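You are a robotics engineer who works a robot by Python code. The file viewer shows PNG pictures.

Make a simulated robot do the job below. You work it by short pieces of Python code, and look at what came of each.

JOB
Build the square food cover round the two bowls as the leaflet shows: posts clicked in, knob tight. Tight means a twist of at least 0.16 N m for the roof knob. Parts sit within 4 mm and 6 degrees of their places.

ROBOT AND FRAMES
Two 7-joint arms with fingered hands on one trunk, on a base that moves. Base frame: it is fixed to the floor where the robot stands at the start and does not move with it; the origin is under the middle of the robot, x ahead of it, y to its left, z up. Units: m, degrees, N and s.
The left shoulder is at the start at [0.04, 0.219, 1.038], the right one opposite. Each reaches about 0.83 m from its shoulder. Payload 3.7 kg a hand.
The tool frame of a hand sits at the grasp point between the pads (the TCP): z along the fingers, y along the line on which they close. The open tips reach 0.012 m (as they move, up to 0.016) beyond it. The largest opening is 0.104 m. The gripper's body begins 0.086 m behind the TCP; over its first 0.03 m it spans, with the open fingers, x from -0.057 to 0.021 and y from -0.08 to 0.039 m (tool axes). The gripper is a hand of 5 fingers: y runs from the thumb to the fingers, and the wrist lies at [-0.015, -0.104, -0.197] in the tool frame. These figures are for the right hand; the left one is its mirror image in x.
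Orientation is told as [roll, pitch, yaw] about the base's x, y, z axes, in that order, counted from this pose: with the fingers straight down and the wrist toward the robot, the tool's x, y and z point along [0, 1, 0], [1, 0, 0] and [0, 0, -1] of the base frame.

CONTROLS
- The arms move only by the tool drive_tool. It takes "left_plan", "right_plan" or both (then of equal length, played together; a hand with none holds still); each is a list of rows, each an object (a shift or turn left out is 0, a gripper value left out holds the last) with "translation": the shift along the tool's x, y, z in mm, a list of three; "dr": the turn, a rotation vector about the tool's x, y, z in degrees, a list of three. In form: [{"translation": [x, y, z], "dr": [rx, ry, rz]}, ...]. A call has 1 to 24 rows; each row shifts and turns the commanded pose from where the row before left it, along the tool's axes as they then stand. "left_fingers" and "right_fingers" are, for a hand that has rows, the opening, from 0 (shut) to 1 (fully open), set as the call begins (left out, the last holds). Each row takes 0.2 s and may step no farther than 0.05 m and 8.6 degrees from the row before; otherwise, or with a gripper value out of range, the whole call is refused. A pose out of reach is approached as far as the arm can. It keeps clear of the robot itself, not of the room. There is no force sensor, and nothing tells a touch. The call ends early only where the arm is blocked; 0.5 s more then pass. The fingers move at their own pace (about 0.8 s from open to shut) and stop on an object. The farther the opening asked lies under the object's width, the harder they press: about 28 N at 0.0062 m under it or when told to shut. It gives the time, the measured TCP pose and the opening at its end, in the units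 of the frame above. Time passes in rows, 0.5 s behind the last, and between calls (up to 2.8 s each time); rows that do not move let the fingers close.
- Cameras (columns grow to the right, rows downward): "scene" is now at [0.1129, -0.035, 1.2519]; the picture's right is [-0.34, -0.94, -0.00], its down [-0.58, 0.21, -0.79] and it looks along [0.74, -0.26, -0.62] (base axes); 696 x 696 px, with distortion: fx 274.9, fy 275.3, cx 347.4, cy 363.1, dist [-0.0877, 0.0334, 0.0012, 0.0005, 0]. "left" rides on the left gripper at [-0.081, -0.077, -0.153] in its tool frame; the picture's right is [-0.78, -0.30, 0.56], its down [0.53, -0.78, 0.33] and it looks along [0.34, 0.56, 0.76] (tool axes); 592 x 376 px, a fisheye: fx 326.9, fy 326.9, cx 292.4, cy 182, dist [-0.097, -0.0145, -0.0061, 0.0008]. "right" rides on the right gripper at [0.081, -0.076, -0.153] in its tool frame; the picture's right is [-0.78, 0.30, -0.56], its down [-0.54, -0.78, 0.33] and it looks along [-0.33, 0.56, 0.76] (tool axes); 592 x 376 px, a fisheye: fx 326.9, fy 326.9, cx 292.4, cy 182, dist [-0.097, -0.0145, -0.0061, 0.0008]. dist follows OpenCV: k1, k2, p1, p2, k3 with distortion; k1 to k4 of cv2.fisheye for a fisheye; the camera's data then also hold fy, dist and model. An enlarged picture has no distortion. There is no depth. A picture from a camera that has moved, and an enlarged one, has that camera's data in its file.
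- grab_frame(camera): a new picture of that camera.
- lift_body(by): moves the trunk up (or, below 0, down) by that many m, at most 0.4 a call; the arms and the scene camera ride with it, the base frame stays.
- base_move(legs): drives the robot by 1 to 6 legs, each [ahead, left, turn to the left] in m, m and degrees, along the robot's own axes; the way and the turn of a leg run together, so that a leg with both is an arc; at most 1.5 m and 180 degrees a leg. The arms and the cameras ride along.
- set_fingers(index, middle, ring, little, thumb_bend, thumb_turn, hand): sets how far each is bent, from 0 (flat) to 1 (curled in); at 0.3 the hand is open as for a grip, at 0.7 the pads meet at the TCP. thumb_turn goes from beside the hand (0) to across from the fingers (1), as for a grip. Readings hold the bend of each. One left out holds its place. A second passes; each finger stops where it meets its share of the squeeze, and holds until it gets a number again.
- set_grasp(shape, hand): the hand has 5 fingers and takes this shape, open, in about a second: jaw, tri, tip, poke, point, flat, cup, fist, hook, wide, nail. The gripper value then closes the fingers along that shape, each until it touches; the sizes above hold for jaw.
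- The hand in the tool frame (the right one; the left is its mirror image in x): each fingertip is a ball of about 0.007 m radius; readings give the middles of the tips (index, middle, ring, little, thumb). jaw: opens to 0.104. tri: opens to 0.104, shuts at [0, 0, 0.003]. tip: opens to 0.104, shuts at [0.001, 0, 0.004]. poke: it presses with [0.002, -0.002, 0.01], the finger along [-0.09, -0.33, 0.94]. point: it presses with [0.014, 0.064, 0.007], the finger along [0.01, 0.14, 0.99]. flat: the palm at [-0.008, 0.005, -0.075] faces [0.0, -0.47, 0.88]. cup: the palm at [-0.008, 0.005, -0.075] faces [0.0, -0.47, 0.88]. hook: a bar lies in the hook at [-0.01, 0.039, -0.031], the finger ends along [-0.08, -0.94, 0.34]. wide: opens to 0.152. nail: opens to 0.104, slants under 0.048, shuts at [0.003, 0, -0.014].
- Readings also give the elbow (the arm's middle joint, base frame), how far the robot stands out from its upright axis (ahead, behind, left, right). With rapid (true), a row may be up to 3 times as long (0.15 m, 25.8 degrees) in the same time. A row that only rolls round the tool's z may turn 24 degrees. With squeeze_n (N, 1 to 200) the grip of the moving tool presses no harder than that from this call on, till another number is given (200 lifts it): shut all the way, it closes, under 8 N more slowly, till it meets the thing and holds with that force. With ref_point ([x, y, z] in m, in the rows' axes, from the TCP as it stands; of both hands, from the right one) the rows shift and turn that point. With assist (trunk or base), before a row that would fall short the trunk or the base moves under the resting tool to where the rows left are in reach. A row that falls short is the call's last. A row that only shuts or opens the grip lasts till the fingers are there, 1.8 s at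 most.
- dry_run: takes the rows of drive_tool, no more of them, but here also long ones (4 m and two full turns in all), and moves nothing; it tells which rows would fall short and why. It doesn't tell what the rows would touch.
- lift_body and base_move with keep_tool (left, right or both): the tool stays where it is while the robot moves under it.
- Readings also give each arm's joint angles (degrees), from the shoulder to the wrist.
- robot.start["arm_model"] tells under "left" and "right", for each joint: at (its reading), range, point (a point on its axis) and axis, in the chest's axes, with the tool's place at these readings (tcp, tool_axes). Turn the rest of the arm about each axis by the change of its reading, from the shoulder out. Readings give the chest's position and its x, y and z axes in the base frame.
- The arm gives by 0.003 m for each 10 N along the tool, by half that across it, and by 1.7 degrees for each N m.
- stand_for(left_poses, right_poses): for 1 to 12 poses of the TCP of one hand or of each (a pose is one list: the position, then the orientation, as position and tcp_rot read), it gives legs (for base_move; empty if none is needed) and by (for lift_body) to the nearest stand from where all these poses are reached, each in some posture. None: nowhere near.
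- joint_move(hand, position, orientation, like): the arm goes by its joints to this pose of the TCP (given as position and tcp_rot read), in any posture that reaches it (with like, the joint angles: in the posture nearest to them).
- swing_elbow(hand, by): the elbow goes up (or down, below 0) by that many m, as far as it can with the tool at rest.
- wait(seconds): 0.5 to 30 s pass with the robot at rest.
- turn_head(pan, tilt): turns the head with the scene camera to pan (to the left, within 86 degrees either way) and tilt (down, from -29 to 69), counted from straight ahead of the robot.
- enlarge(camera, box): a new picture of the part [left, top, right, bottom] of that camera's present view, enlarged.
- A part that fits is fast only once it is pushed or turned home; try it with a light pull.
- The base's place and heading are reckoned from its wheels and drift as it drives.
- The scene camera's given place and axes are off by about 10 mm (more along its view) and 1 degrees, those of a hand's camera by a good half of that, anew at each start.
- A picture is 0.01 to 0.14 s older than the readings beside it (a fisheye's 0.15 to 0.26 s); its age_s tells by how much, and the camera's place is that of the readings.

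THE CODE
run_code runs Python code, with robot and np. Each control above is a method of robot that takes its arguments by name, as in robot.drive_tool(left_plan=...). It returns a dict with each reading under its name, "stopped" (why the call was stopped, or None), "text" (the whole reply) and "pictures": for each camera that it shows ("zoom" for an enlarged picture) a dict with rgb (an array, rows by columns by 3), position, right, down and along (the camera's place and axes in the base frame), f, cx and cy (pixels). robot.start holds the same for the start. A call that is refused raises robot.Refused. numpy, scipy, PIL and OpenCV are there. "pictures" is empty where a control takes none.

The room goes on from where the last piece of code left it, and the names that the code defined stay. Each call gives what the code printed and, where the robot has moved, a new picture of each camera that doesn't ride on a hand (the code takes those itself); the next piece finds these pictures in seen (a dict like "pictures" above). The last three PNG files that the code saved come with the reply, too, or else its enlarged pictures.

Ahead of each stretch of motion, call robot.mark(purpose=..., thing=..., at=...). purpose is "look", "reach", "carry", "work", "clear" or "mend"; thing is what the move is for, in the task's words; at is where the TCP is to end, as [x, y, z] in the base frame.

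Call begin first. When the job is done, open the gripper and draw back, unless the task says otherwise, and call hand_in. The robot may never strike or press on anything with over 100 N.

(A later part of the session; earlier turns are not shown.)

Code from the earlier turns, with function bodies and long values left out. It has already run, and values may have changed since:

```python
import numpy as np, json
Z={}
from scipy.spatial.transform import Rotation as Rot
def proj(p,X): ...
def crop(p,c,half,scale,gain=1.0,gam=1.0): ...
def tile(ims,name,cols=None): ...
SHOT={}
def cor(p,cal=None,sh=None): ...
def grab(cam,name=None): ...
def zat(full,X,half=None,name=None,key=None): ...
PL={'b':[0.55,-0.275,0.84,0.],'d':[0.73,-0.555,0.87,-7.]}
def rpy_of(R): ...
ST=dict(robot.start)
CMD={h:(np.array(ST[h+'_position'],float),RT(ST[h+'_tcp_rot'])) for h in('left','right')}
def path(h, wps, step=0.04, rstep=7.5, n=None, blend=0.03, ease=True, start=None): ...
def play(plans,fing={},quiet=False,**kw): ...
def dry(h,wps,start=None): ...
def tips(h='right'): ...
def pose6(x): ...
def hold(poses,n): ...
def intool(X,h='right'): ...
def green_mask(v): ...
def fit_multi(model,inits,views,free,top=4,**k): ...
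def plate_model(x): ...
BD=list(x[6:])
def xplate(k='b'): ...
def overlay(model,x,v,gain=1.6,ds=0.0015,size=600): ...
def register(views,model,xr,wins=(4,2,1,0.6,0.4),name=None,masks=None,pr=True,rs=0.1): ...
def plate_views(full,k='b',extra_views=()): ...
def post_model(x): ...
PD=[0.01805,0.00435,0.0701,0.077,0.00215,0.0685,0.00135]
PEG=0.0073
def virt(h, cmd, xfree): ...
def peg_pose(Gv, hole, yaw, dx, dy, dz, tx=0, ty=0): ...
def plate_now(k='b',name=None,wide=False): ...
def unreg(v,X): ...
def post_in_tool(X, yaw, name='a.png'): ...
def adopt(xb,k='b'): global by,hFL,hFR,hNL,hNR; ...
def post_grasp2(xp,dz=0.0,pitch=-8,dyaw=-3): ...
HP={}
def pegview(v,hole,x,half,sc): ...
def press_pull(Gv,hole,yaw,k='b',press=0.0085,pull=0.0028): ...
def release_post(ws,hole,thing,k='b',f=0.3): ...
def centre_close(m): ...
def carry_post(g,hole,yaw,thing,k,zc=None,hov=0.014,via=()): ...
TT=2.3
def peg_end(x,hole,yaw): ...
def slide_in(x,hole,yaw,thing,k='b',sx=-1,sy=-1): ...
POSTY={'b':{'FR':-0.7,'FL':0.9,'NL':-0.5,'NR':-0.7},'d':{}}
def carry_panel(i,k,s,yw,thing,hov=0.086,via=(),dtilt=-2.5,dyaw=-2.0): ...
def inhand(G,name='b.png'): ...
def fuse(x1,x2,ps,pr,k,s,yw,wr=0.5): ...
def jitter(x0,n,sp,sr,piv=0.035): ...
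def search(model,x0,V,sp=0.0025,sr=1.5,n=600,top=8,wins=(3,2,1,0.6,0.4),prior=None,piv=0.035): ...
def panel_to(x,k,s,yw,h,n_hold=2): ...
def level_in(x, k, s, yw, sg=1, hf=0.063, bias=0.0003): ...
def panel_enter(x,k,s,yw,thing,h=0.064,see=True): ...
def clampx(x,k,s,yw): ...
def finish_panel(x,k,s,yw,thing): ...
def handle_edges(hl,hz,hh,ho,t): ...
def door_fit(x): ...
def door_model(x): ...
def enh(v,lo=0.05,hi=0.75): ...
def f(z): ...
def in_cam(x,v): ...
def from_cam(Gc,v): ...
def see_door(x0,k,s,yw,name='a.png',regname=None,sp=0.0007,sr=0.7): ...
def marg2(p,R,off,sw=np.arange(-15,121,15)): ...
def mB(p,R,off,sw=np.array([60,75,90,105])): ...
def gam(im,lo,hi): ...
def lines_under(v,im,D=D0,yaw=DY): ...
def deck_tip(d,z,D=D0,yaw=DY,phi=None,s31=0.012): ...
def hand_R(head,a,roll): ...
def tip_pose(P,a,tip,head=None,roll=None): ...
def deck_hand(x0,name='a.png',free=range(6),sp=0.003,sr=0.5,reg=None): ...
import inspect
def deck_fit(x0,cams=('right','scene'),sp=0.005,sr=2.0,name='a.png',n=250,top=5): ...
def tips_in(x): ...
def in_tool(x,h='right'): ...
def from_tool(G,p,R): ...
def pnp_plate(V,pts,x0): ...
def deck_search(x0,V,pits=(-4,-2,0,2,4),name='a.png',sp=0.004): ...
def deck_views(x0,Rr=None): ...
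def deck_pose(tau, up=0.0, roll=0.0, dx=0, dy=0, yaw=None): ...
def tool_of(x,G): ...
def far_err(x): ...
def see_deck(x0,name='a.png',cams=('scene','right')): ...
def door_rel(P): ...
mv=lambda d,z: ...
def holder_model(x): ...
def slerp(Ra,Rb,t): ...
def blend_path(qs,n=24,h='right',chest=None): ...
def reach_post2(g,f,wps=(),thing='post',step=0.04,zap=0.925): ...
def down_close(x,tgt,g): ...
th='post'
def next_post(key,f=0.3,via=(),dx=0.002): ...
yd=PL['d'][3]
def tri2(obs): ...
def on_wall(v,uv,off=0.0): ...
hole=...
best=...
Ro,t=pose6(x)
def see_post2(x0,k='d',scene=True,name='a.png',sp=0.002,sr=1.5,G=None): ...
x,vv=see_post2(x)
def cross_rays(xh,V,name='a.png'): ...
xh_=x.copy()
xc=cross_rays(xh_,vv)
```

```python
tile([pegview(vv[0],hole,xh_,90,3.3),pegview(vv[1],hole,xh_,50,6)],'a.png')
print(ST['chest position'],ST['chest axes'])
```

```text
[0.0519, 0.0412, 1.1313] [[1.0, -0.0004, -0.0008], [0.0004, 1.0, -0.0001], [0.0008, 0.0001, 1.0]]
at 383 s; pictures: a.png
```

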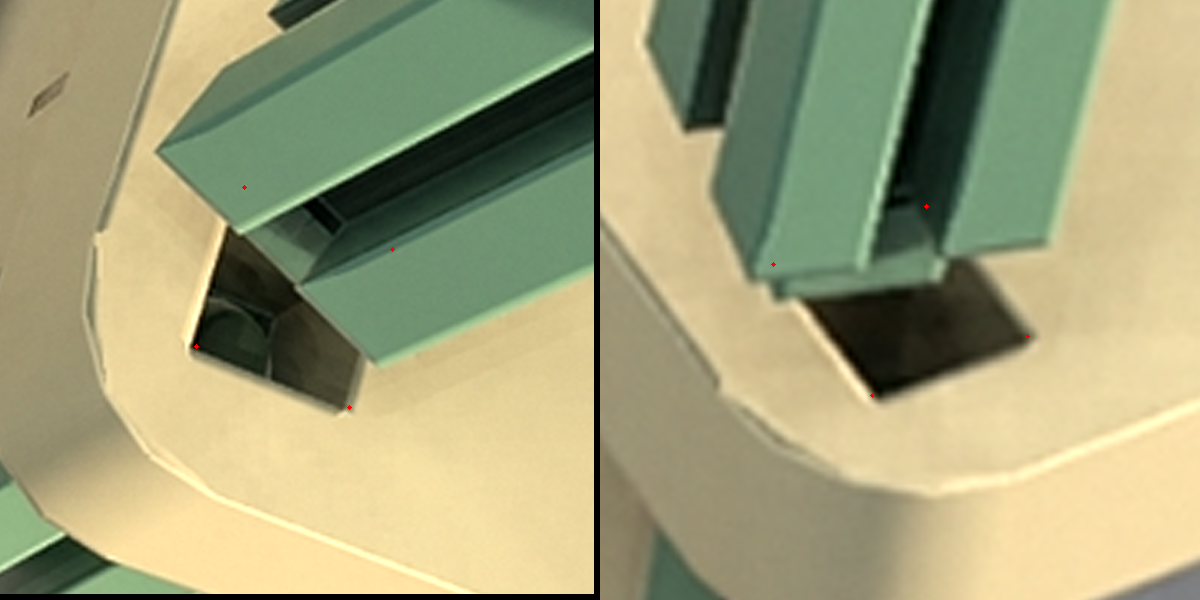

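```python
x=xh_.copy(); x[:3]=0.8*xh_[:3]+0.2*xc[:3]
Gv=virt('right',CMD['right'],x); w=peg_pose(Gv,hole,yd,0.001,0.001,0.0045,-TT,-TT); print(w[0],rpy_of(w[1]))
r=dry('right',[w])
if 'every row is in reach' in r['text']:
    play({'right':hold(path('right',[w],step=0.006,rstep=4),2)}); print(ST['right_joint angles'],ST['right_fingertips'][0],ST['right_fingertips'][4])
    x0=np.r_[w[0]+w[1]@Gv[0],Rot.from_matrix(w[1]@Gv[1]).as_euler('xyz',degrees=True)]
    x,vv=see_post2(x0,scene=False); peg_end(x,hole,yd)
    S=grab('scene'); ps=zat(S,hole+[0,0,0.025]); tile([overlay(post_model,x,vv[0],1.2),overlay(post_model,x,ps,1.2)],'a.png')
```

```text
[ 0.4706 -0.2214  0.972 ] [ -0.9982 -10.017   21.9674]
every row is in reach
right fingertips at the last pose, as now bent (base frame): [[0.482, -0.216, 0.969], [0.462, -0.236, 1.029], [0.465, -0.252, 1.037], [0.468, -0.263, 1.042], [0.456, -0.224, 0.968]]
t=385.5 right pos [ 0.4706 -0.2234  0.9731] rot [-0.6, -10.0, 21.6] gap 0.0118 | meas-cmd mm [-0.  -2.   1.1] deg [ 0.36  0.16 -0.3 ] stopped None
[68.7, 84.4, -63.4, 133.5, 67.4, -54.5, 33.8] [0.0006, 0.0123, 0.0041] [0.0036, -0.0149, 0.0029]
reg right seen-ref mm [ 0.4  2.9 -0.1] deg [ 0.12 -0.03 -0.04] 0.059 [213, 82, 222, 200]
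hand cam [ 1.21 -0.61 11.78] [ 3.95 -4.66  7.63] 0.691
peg end mm [ 1.72 -0.21  4.52] lean deg [-4.53 -4.08] yaw off 1.63
at 386 s; pictures: scene, a.png
```

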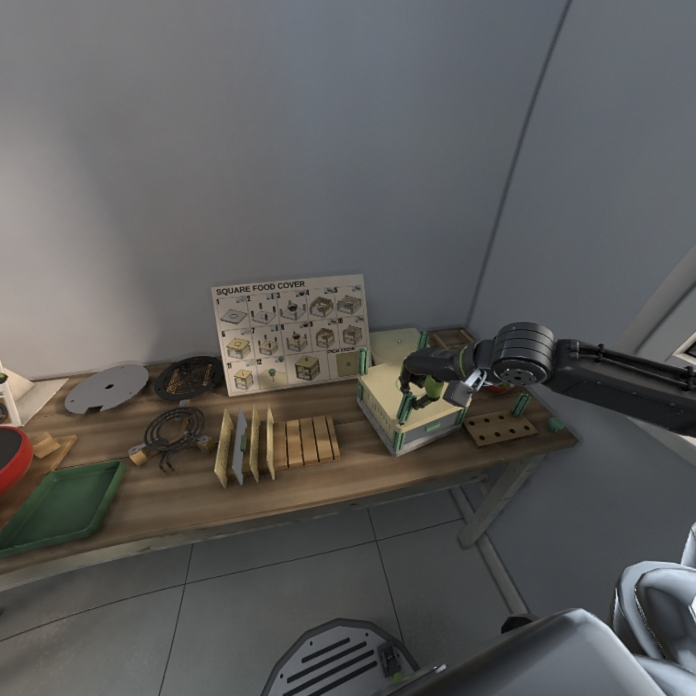

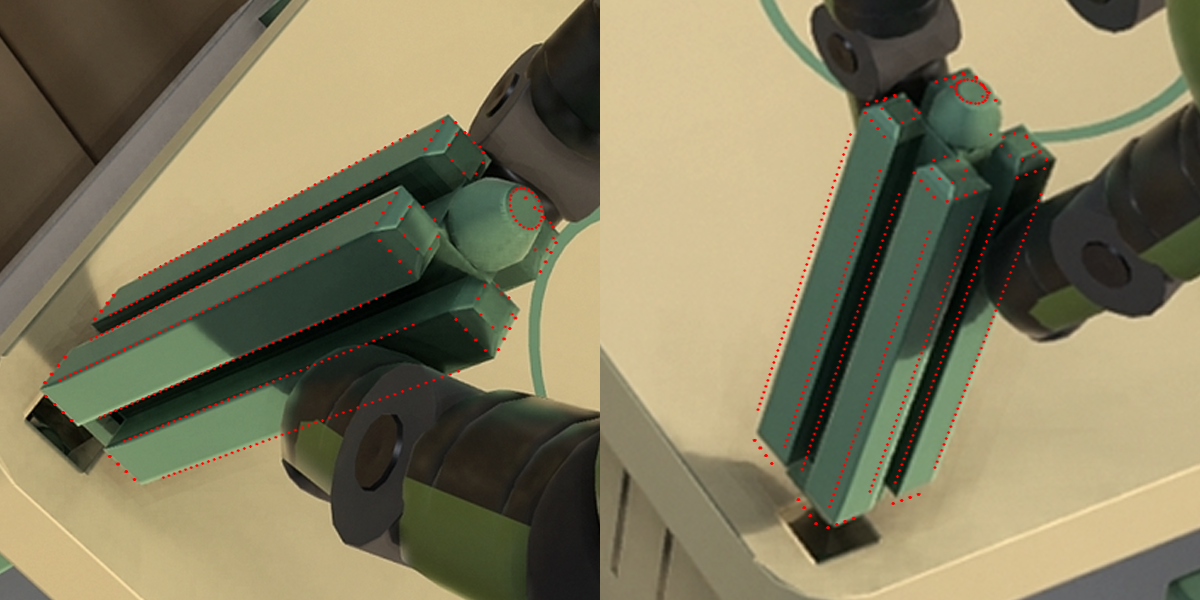

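```python
x[:3]+=[0.0,-0.0004,0]
Gv,give=slide_in(x,hole,yd,th,'d'); print(ST['right_fingertips'][0],ST['right_fingertips'][4])
x0=np.r_[hole+[0,0,PEG-0.0045],0,0,yd]; x,vv=see_post2(x0,scene=False); e=peg_end(x,hole,yd)
S=grab('scene'); ps=zat(S,hole+[0,0,0.025]); tile([overlay(post_model,x,vv[0],1.2),overlay(post_model,x,ps,1.2)],'a.png')
```

```text
t=387.2 right pos [ 0.4741 -0.2189  0.9687] rot [-3.6, -5.2, 20.7] gap 0.0119 | meas-cmd mm [ 1.  -2.9  4.9] deg [ 0.31 -0.6   0.19] stopped None
give [ 1.  -0.8  3.8]
[0.0006, 0.0123, 0.0041] [-0.0004, -0.0147, 0.0035]
reg right seen-ref mm [-0.9  1.1 -1. ] deg [-0.09  0.21  0.  ] 0.067 [172, 83, 239, 180]
hand cam [ 3.71 -2.15  4.09] [1.29 1.29 5.99] 0.422
peg end mm [ 3.3  -2.36 -3.21] lean deg [ 1.29 -1.29] yaw off -0.01
at 387 s; pictures: scene, a.png
```

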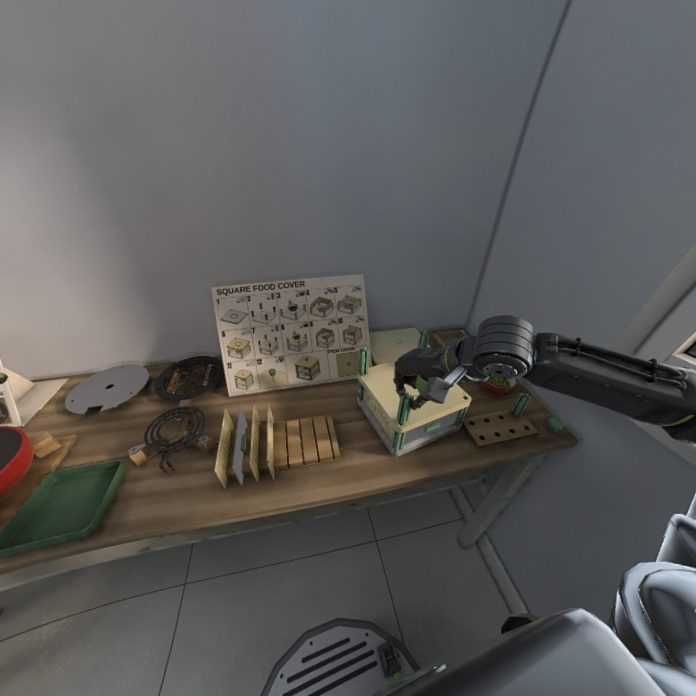

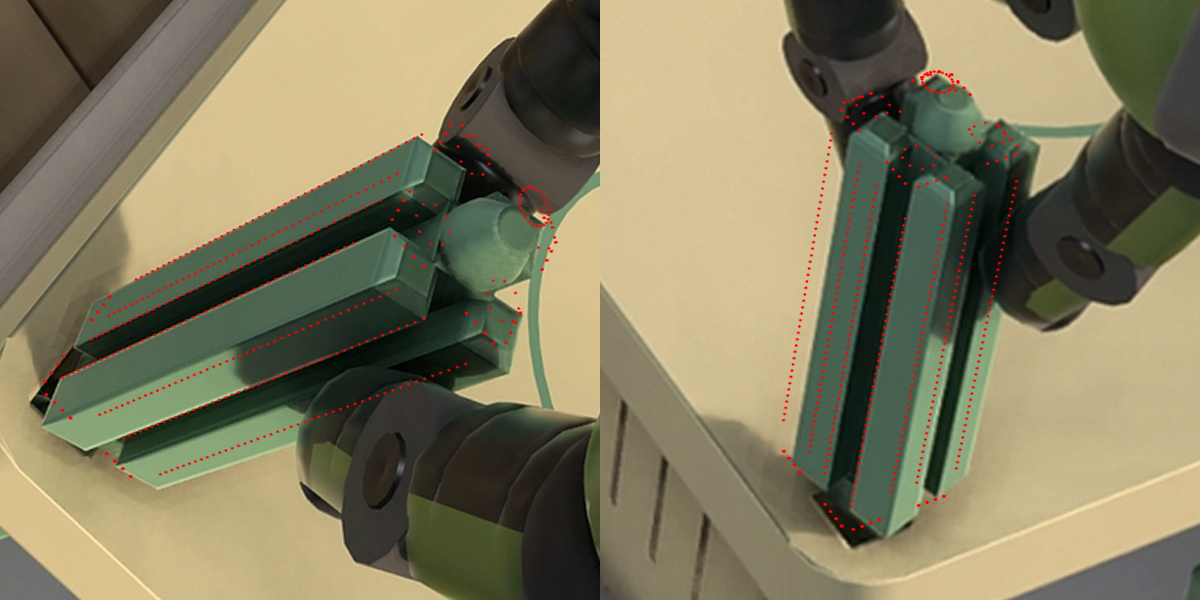

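```python
def wide_post(X,V,yaws,sp=0.003):
    best=None
    for yw in yaws:
        y,info=search(post_model,np.r_[X,0,0,yw,PD],V,sp=sp,sr=2.0,n=300,top=4)
        if best is None or info['score']>best[0]: best=(info['score'],y)
    print('best',((best[1][:3]-hole)*1e3).round(2),best[1][3:6].round(2),best[0]); return best[1]
y=wide_post(hole+[0.002,-0.002,0.007],vv[:1],(12,18,24,30)); peg_end(y,hole,yd)
robot.mark(purpose='mend',thing='post',at=[float(v) for v in CMD['right'][0]])
c0,S0_=CMD['right']; play({'right':hold([(c0+[0,0,0.005],S0_),(c0+[0,0,0.010],S0_)],3)}); print(ST['right_fingertips'][0],ST['right_fingertips'][4])
x,vv=see_post2(y[:6]+[0,0,0.006,0,0,0],scene=False,sp=0.003,sr=3); e=peg_end(x,hole,yd)
S=grab('scene'); ps=zat(S,hole+[0,0,0.025]); tile([overlay(post_model,x,vv[0],1.2),overlay(post_model,x,ps,1.2)],'a.png')
Ro,t=pose6(x); print('tips in post frame',((tips()[[0,4]]-t)@Ro*1e3).round(1))
```

```text
best [ 0.64 -2.3   7.23] [-0.45 -1.57 21.2 ] 0.752
peg end mm [ 0.6  -2.35 -0.07] lean deg [-1.63  0.02] yaw off 15.2
t=388.3 right pos [ 0.4733 -0.2185  0.9743] rot [-3.5, -4.7, 20.7] gap 0.0118 | meas-cmd mm [ 0.2 -2.5  0.5] deg [ 0.23 -0.1   0.2 ] stopped None
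[0.0006, 0.0123, 0.0041] [-0.0004, -0.0147, 0.0035]
reg right seen-ref mm [ 0.2  1.5 -0.9] deg [0.06 0.03 0.08] 0.064 [176, 69, 222, 200]
hand cam [ 0.24 -4.56 11.93] [-2.4  -0.39 22.89] 0.717
peg end mm [-0.11 -4.84  4.64] lean deg [-1.07  2.19] yaw off 16.89
tips in post frame [[ 10.9  -5.4  54.4]
 [-16.1  -5.2  53. ]]
at 388 s; pictures: scene, a.png
```

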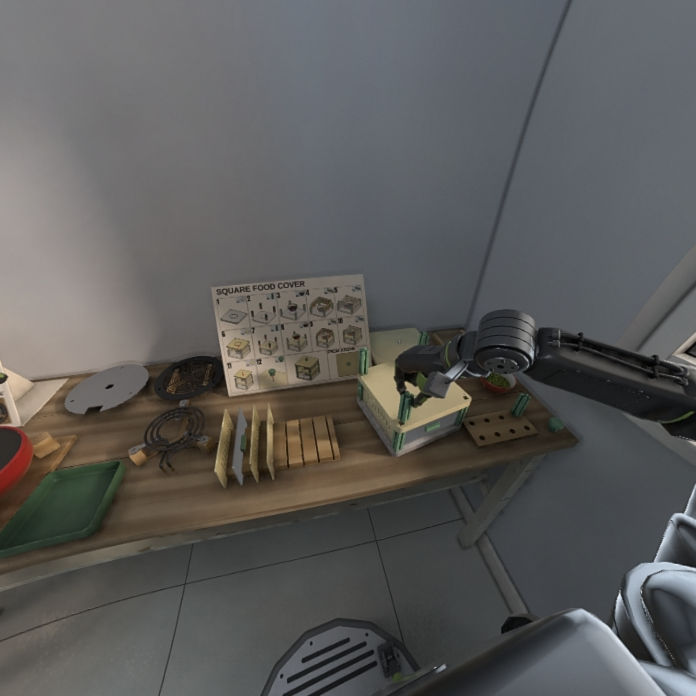

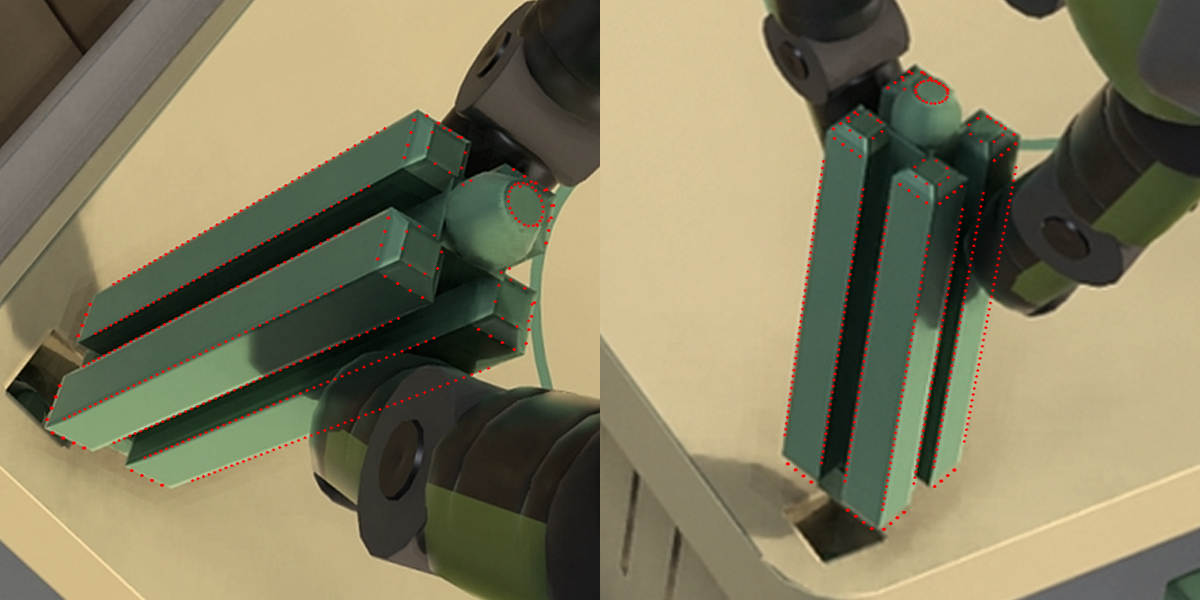

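```python
robot.mark(purpose='carry',thing='post',at=[float(v) for v in hole+[0,0,0.057]])
Gv=virt('right',CMD['right'],x); w=peg_pose(Gv,hole,yd,0.001,0.001,0.004,-TT,-TT); print(w[0],rpy_of(w[1]))
play({'right':hold(path('right',[w],step=0.006,rstep=4),2)}); print(ST['right_joint angles'],ST['right_fingertips'][0],ST['right_fingertips'][4])
x0=np.r_[w[0]+w[1]@Gv[0],Rot.from_matrix(w[1]@Gv[1]).as_euler('xyz',degrees=True)]
x,vv=see_post2(x0,scene=False,sr=2.5); peg_end(x,hole,yd)
S=grab('scene'); ps=zat(S,hole+[0,0,0.025]); tile([overlay(post_model,x,vv[0],1.2),overlay(post_model,x,ps,1.2)],'a.png')
```

```text
[ 0.4719 -0.2152  0.9728] [ 1.1228 -6.2274  3.2831]
t=390.0 right pos [ 0.471  -0.2175  0.9735] rot [1.5, -6.1, 3.3] gap 0.0118 | meas-cmd mm [-0.9 -2.3  0.7] deg [0.37 0.15 0.06] stopped None
[70.2, 76.1, -61.8, 136.0, 58.1, -74.1, 58.2] [0.0006, 0.0123, 0.0041] [-0.0004, -0.0147, 0.0035]
reg right seen-ref mm [-0.9  0.2 -2.6] deg [ 0.23 -0.07 -0.19] 0.155 [134, 74, 171, 147]
hand cam [ 1.46  1.98 12.48] [ 2.   -1.99  6.05] 0.719
peg end mm [1.91 2.07 5.19] lean deg [-1.99 -2.  ] yaw off 0.06
at 390 s; pictures: scene, a.png
```

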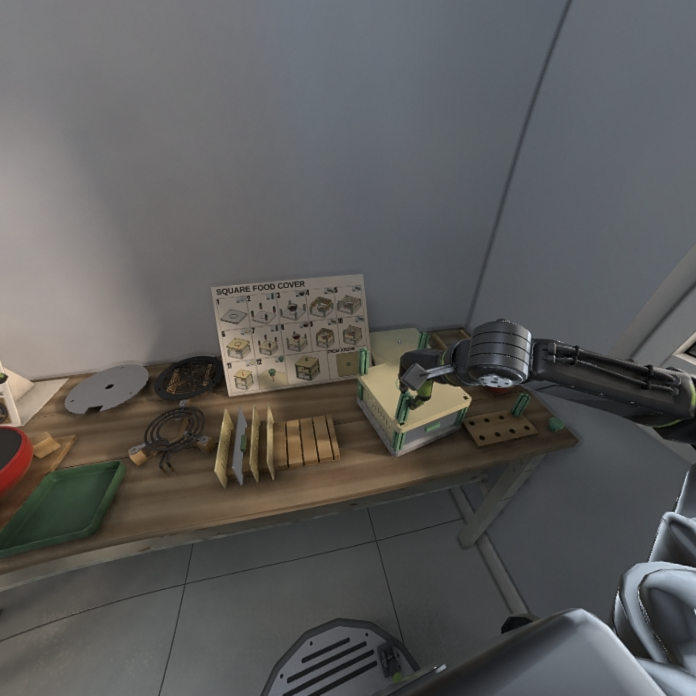

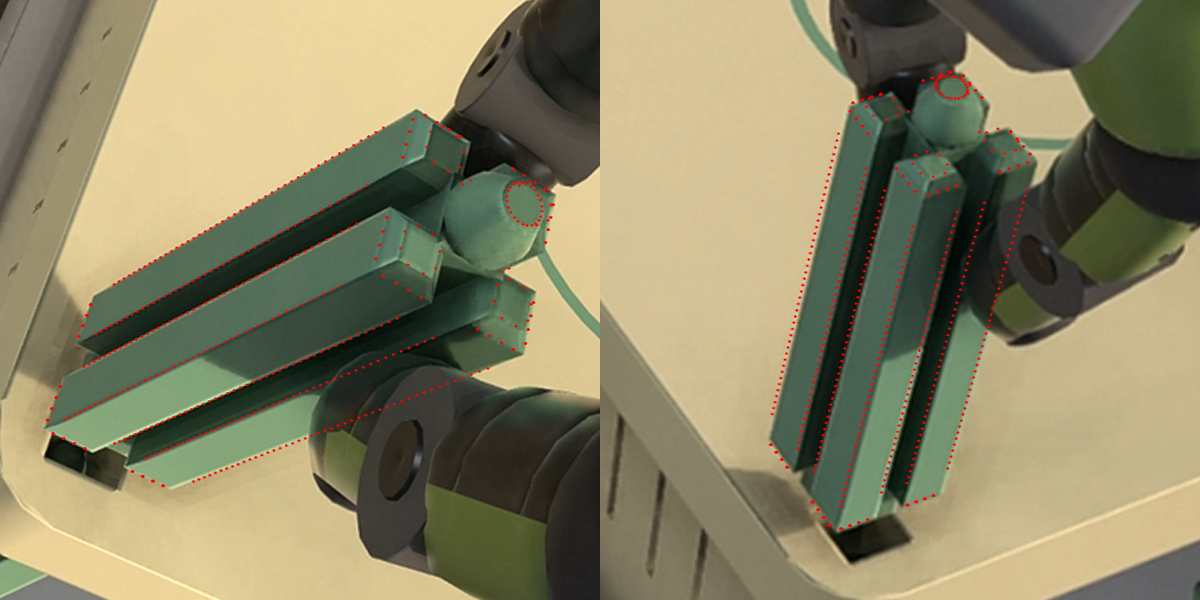

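```python
Gv,give=slide_in(x,hole,yd,th,'d'); print(ST['right_fingertips'][0],ST['right_fingertips'][4])
x0=np.r_[hole+[0,0,PEG-0.0045],0,0,yd]; x,vv=see_post2(x0,scene=False,sp=0.003,sr=2.5); e=peg_end(x,hole,yd)
S=grab('scene'); ps=zat(S,hole+[0,0,0.025]); tile([overlay(post_model,x,vv[0],1.2),overlay(post_model,x,ps,1.2)],'a.png')
```

```text
t=391.7 right pos [ 0.4732 -0.2174  0.964 ] rot [-0.5, -4.2, 3.5] gap 0.0119 | meas-cmd mm [ 1.2 -2.2  0.6] deg [0.46 0.16 0.15] stopped None
give [ 2.   0.  -0.1]
[0.0006, 0.0123, 0.0041] [-0.0004, -0.0147, 0.0035]
reg right seen-ref mm [ 0.5  0.6 -3.4] deg [-0.05  0.19  0.21] 0.195 [154, 90, 142, 133]
hand cam [-1.04  0.34  5.5 ] [ 1.53 -0.73  5.86] 0.719
peg end mm [-0.91  0.65 -1.8 ] lean deg [-0.73 -1.53] yaw off -0.13
at 392 s; pictures: scene, a.png
```

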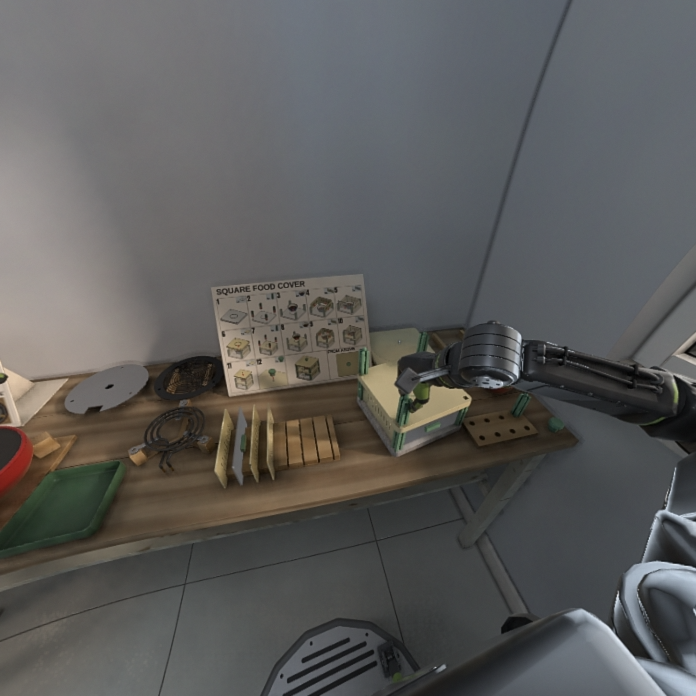

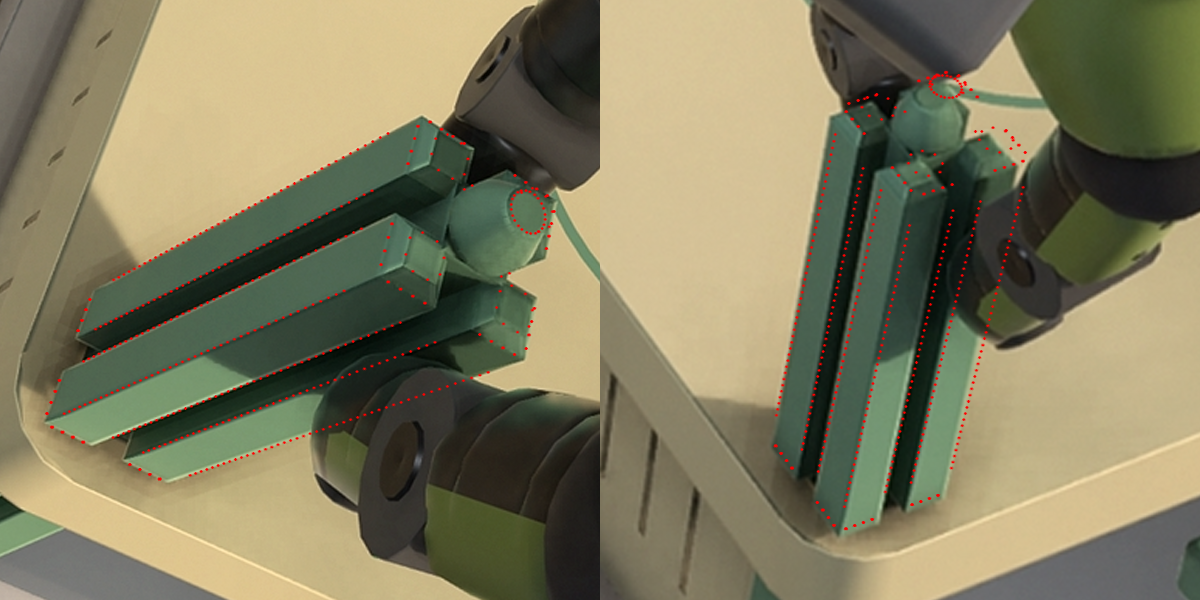

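```python
ws=press_pull(Gv,hole,yd,'d')
```

```text
t=392.7 right pos [ 0.472  -0.217   0.9599] rot [-0.7, -4.7, 3.6] gap 0.0122 | meas-cmd mm [ 0.7 -2.2  7.8] deg [ 0.29 -0.35  0.24] stopped None
give [-0.5 -0.   7.2]
plate moved [ 0.4 -1.  -0.8] [ 0.11  0.14 -0.02] 0.195
scene off mm [ 0.02  0.03 -0.16] [-0.2   0.06  5.61] 0.637
t=393.9 right pos [ 0.4736 -0.2177  0.9626] rot [-0.7, -4.0, 3.5] gap 0.012 | meas-cmd mm [ 1.5 -2.6 -0.8] deg [0.25 0.35 0.13] stopped None
plate [ 0.1 -0.6  0.7] [0.34 0.72 0.34] 0.174 socket moved [-0.4 -1.2  2.3]
post-socket [ 0.09  0.13 -0.38] [-0.37  0.27  5.64] 0.702
at 394 s; pictures: scene, b.png, a.png
```

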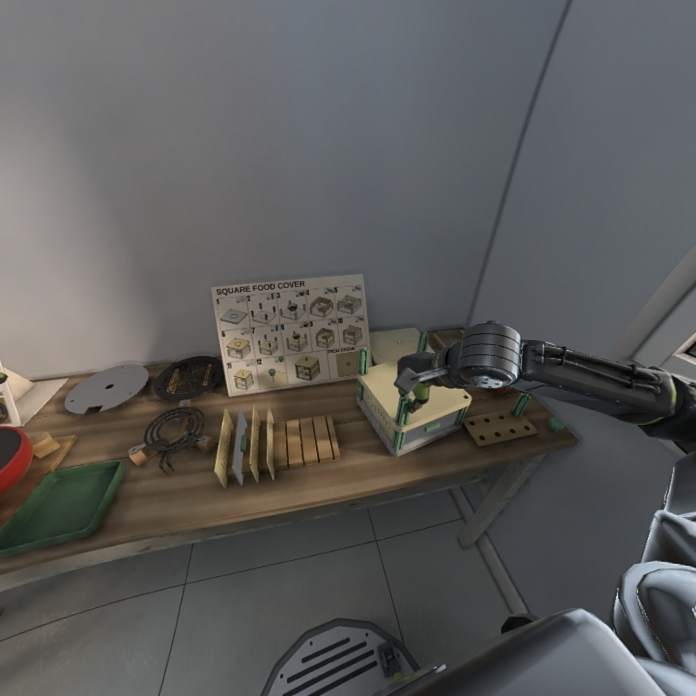

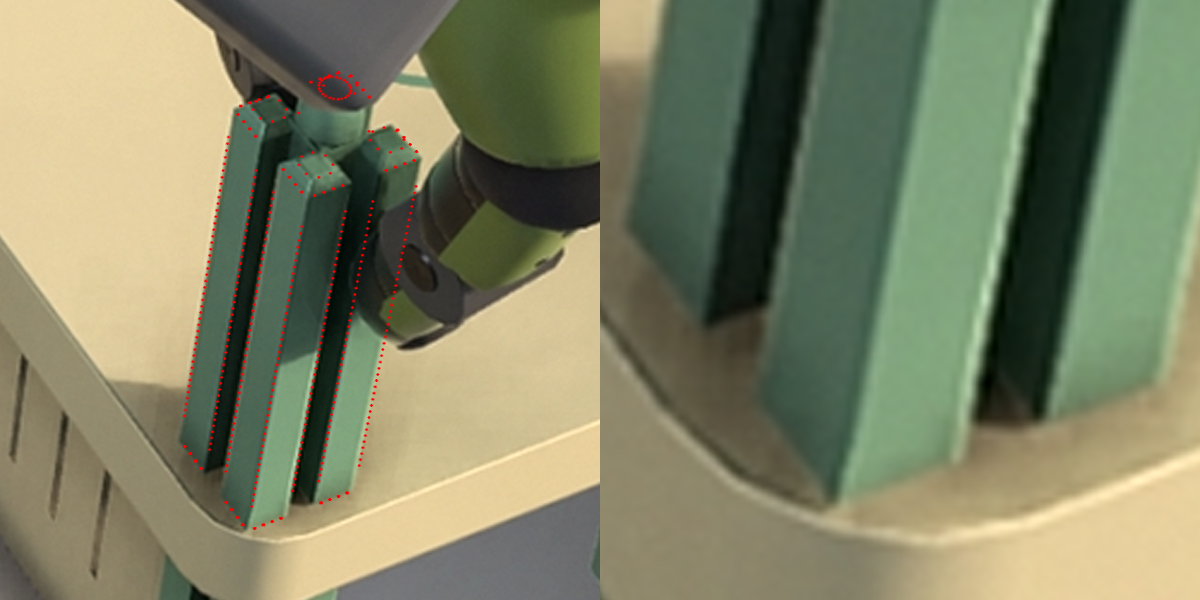

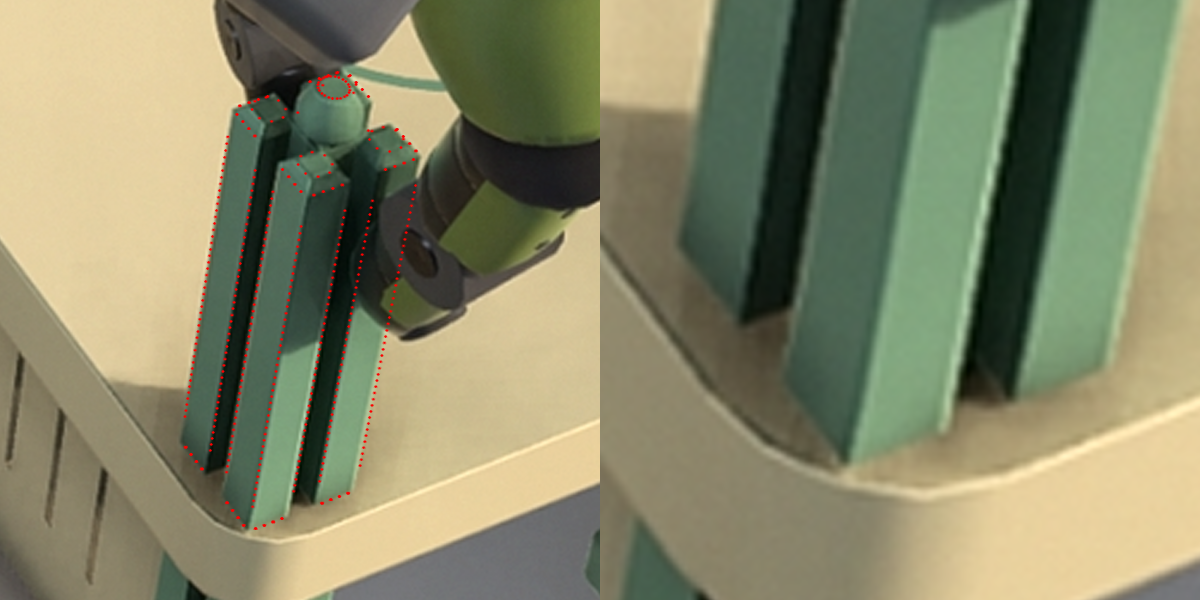

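```python
ws=(ws[0]+[-0.0005,0,-0.0007],ws[1]); xb=release_post(ws,hole,th,'d',f=0.32); print(xb[:6]); POSTY['d']['NL']=-0.4
m=intool(hole+[0,0,0.055]); print(m)
```

```text
t=396.3 right pos [ 0.4708 -0.2183  0.9586] rot [-0.6, -4.2, 3.5] gap 0.0336 | meas-cmd mm [-0.8 -3.2 -1. ] deg [0.36 0.15 0.14] stopped None
[0.0007, 0.0238, 0.0042] [0.0001, -0.0253, 0.0032]
plate moved [ 0.4 -0.7] -0.05 0.286 0.377
[ 0.5698 -0.2886  0.9046  0.      0.      5.9428]
[ 0.0077  0.0035 -0.0008]
at 396 s; pictures: scene, a.png
```

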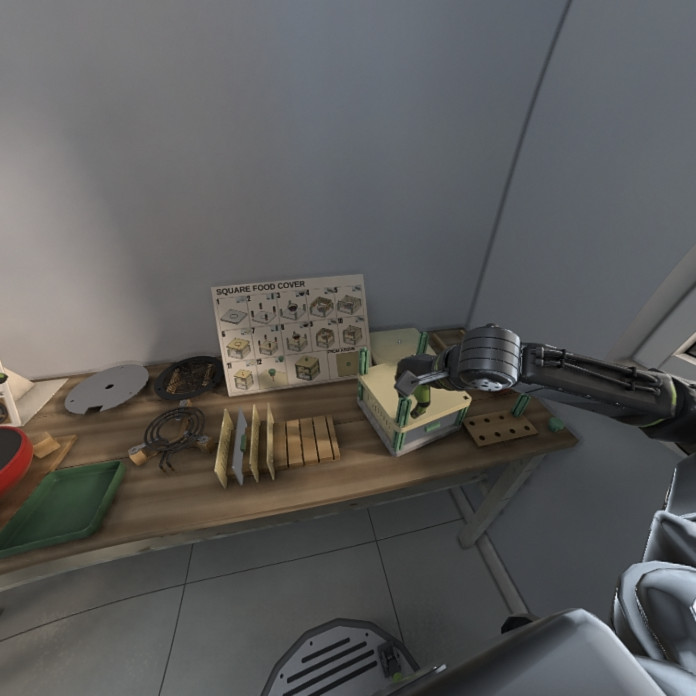

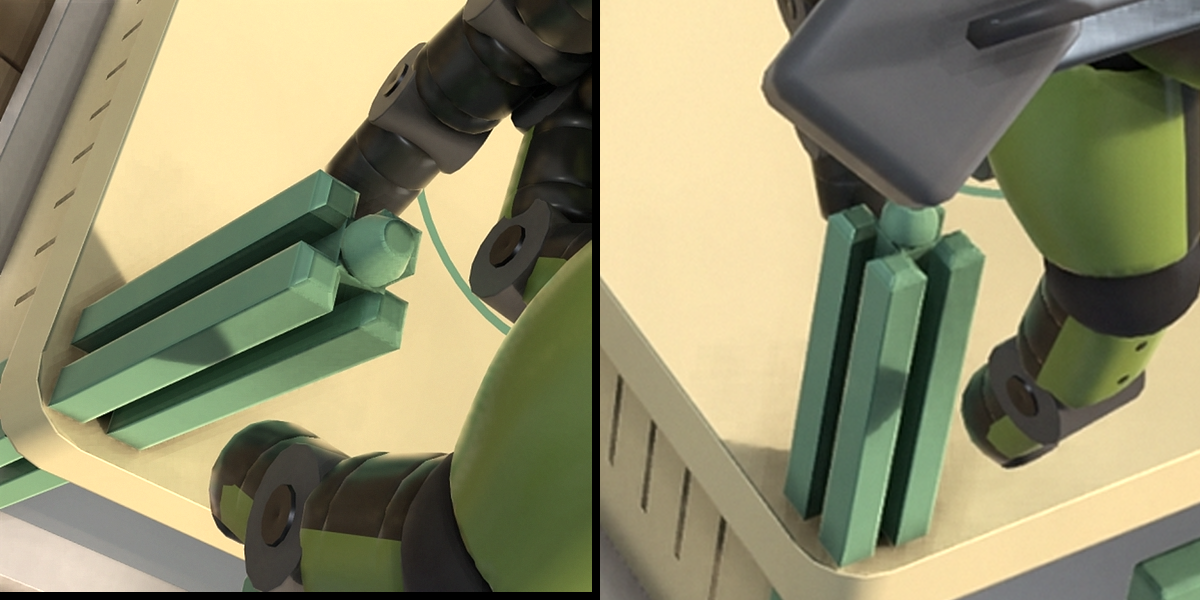

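```python
TGT=np.array([0.0067,-0.0005,0.0035])
g=HP[1,3].copy(); g[0]+=0.002; c0,S0_=CMD['right']; w=post_grasp2(g,dyaw=-5)
x,tgt=reach_post2(g,0.32,wps=[(c0+[0.002,-0.004,0.042],S0_),(np.r_[w[0][:2]+[0.0,0.03],0.985],w[1])],step=0.04,zap=0.906)
xb=plate_now('d'); adopt(xb,'d'); yd=PL['d'][3]
Rr=grab('right'); SHOT.pop(Rr['shot'],None); Z['knob_h3']=zat(Rr,np.array([0.40,-0.616,0.815]),49); Z['red_h']=zat(Rr,np.array([0.5808,-0.5874,0.83]),80)
```

```text
t=399.8 right pos [ 0.4654 -0.5579  0.9056] rot [0.2, -8.0, -11.2] gap 0.0336 | meas-cmd mm [-0.3 -1.  -0.4] deg [ 0.19 -0.04  0.09] stopped None
post seen off [0.8 1.8 0.6] -6.1 0.695 tip in tool [ 6.5  0.8 17.1]
lateral error mm [-3.1  0.8 35.3]
plate moved [ 0.4 -0.6] -0.01 0.105 0.751
at 400 s; pictures: scene, a.png
```

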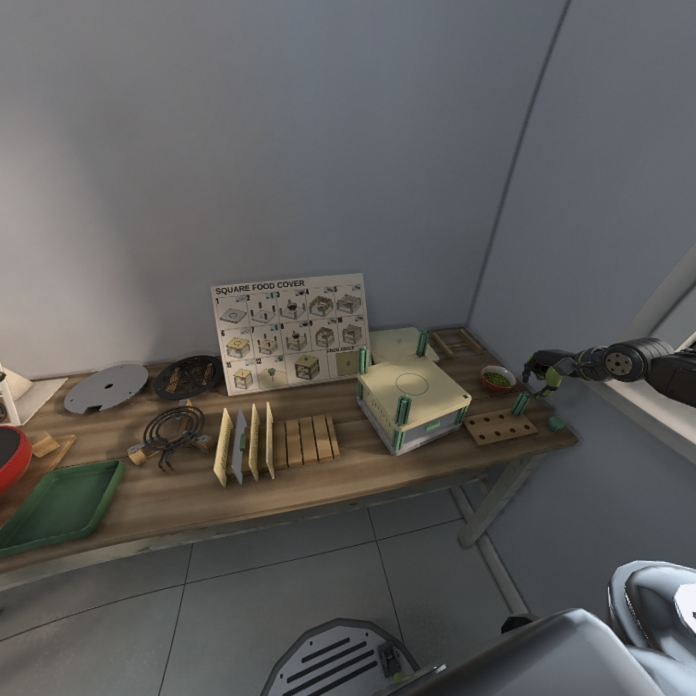

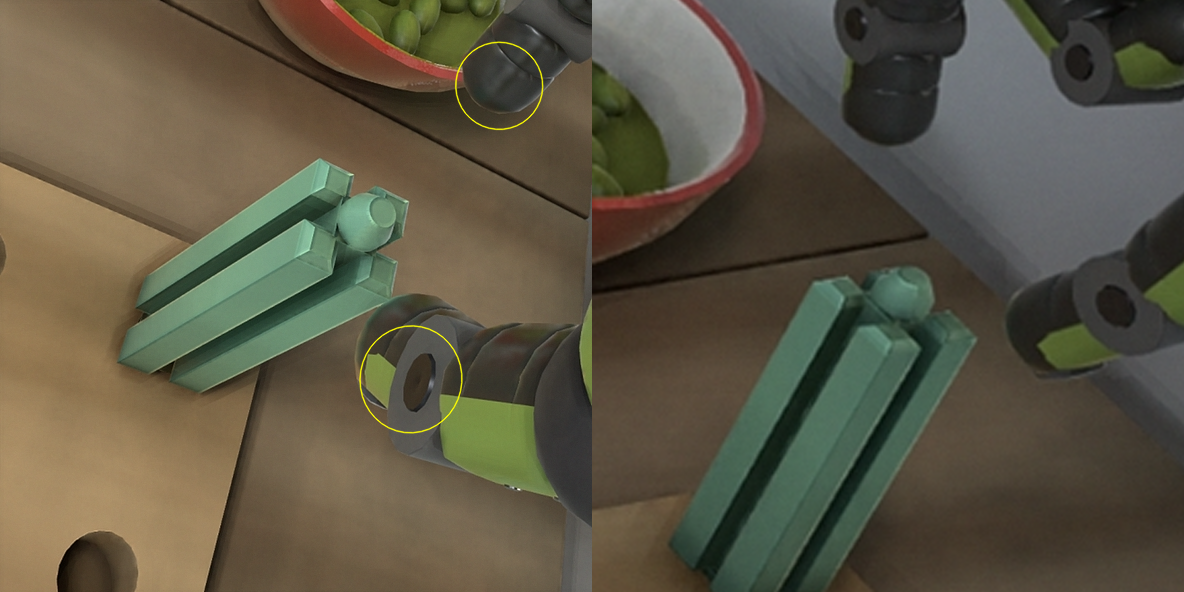

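```python
ok=down_close(x,tgt+[-0.0008,0.0005,0],g); print(ok)
if ok:
    hole=hNR; x,vv=carry_post(g,hole,yd,th,'d',zc=0.992); print(ST['right_joint angles'],ST['right_fingertips'][0],ST['right_fingertips'][4])
```

```text
t=401.1 right pos [ 0.468  -0.5603  0.868 ] rot [0.2, -8.0, -11.2] gap 0.0336 | meas-cmd mm [-0.  -3.1 -1.5] deg [ 0.19 -0.04  0.09] stopped None
post seen off [-1.8 -2.1 -0. ] -5.7 0.651 tip in tool [  6.1   1.7 -20.7]
axis in tool [ 6.  -1.3  1. ]
left over [ 0.4  1.1 -1.9] after 2
t=403.6 right pos [ 0.4661 -0.5621  0.869 ] rot [0.2, -8.1, -11.2] gap 0.0097 | meas-cmd mm [ 0.4 -2.2 -0.6] deg [ 0.17 -0.14  0.09] stopped None
[0.0008, 0.0099, 0.0035] [0.0001, -0.0134, 0.0027]
False
at 404 s; pictures: scene, a.png
```

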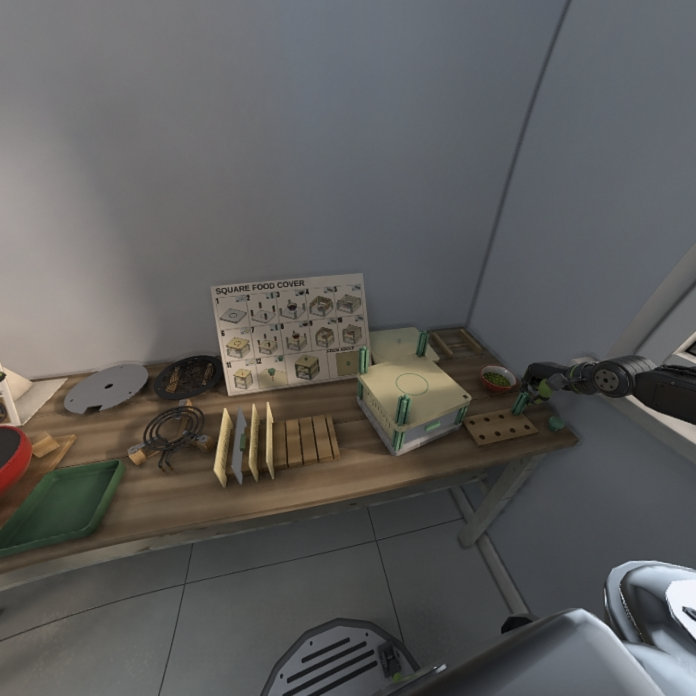

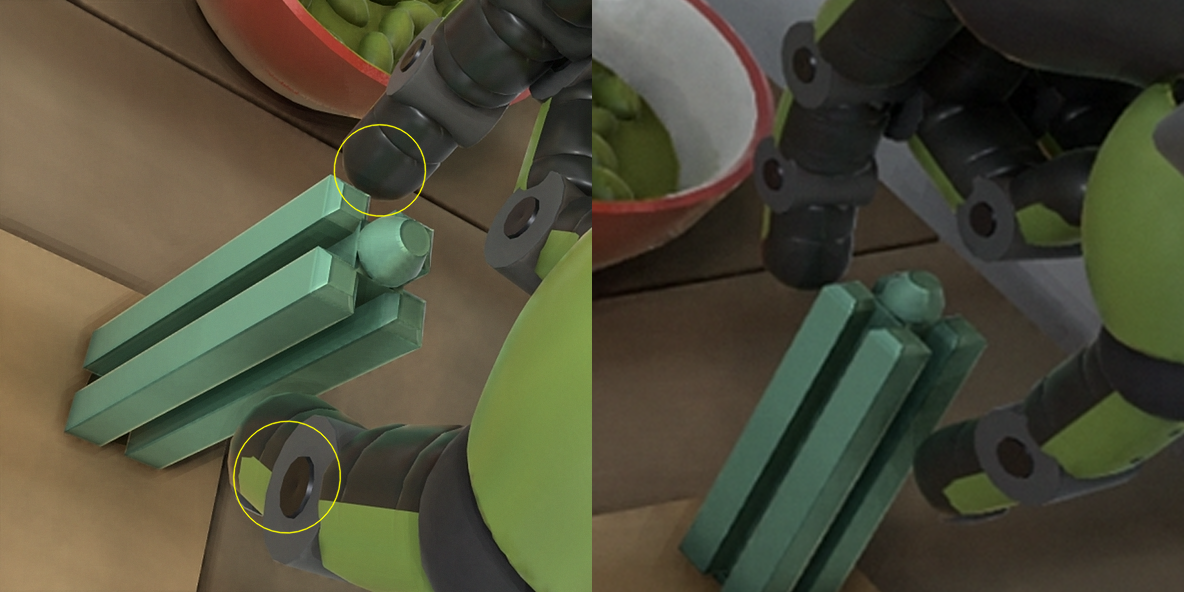

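```python
Rr=grab('right'); SHOT.pop(Rr['shot'],None); pr=zat(Rr,g[:3]+[0,0,0.045],70); S=grab('scene'); ps=zat(S,g[:3]+[0,0,0.05])
hole_=hole; hole=g[:3]; y=wide_post(g[:3],[pr],(-25,-15,-6,4)); hole=hole_
Ro,t=pose6(y); print('tips in post frame',((tips()[[0,4]]-t)@Ro*1e3).round(1), intool(t+Ro@[0,0,0.055]))
tile([overlay(post_model,y,pr,1.4),crop(ps,proj(cor(ps),g[:3]+[0,0,0.06]),100,3,1.7)],'a.png')
```

```text
best [ 1.58 -3.08 -0.11] [-1.61 -0.83 -6.83] 0.728
tips in post frame [[  7.4  -7.2  55.6]
 [-15.8  -6.1  53.4]] [0.0074 0.002  0.0033]
at 404 s; pictures: a.png
```

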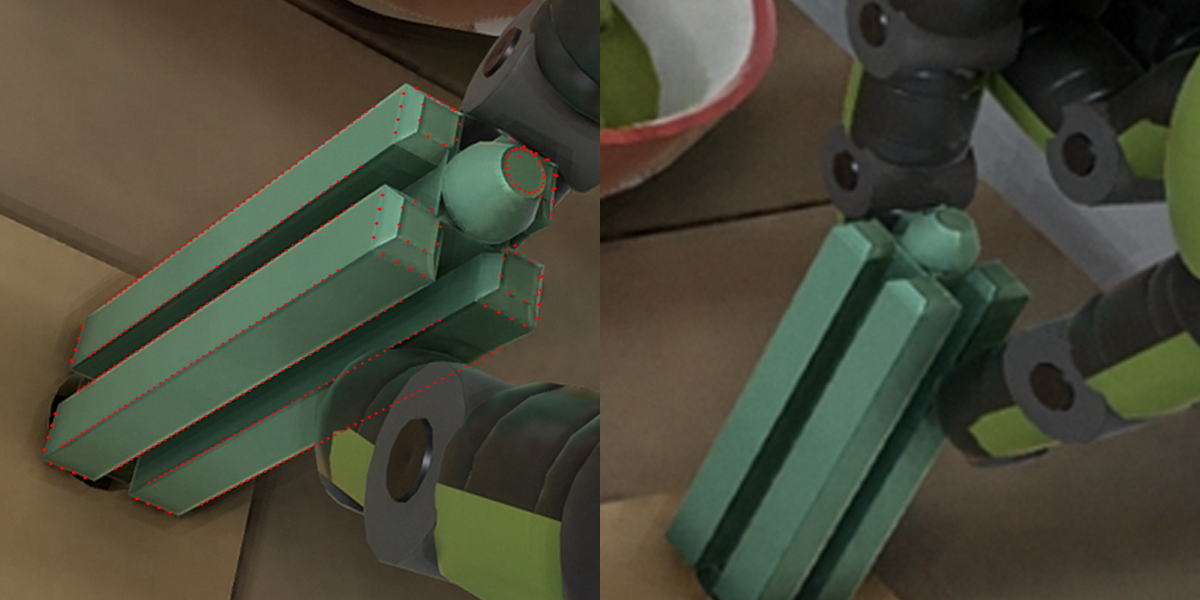

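```python
robot.mark(purpose='mend',thing='post',at=[float(v) for v in CMD['right'][0]])
TGT=np.array([0.0052,-0.0005,0.0035])
play({'right':[CMD['right']]},{'right':0.0},squeeze_n=2,quiet=True)
c0,S0_=CMD['right']; play({'right':[(c0,S0_),(c0+S0_@[0.0022,0.0005,0],S0_),(c0+S0_@[0.0022,0.0005,0],S0_)]},{'right':0.28},squeeze_n=15)
x=post_in_tool(g[:3]+[0,-0.002,0],g[5]); m=intool(x[:3]+[0,0,0.055]); print('axis in tool',(m*1e3).round(1))
ok=centre_close(m); print(ok)
```

```text
t=406.0 right pos [ 0.4668 -0.5608  0.8685] rot [0.1, -8.1, -11.2] gap 0.0285 | meas-cmd mm [ 0.2 -3.  -1.2] deg [ 0.08 -0.12  0.08] stopped None
post seen off [ 0.8 -0.6 -1. ] -6.9 0.664 tip in tool [  4.9   4.7 -18.2]
axis in tool [4.9 1.6 3.6]
left over [-0.7 -1.  -0.4] after 2
t=408.4 right pos [ 0.4695 -0.5612  0.8684] rot [0.1, -8.0, -11.2] gap 0.0134 | meas-cmd mm [-0.1 -1.4 -0.3] deg [ 0.1  -0.02  0.08] stopped None
[0.0017, 0.0114, 0.0038] [0.0002, -0.0162, 0.0032]
True
at 408 s; pictures: scene, a.png
```

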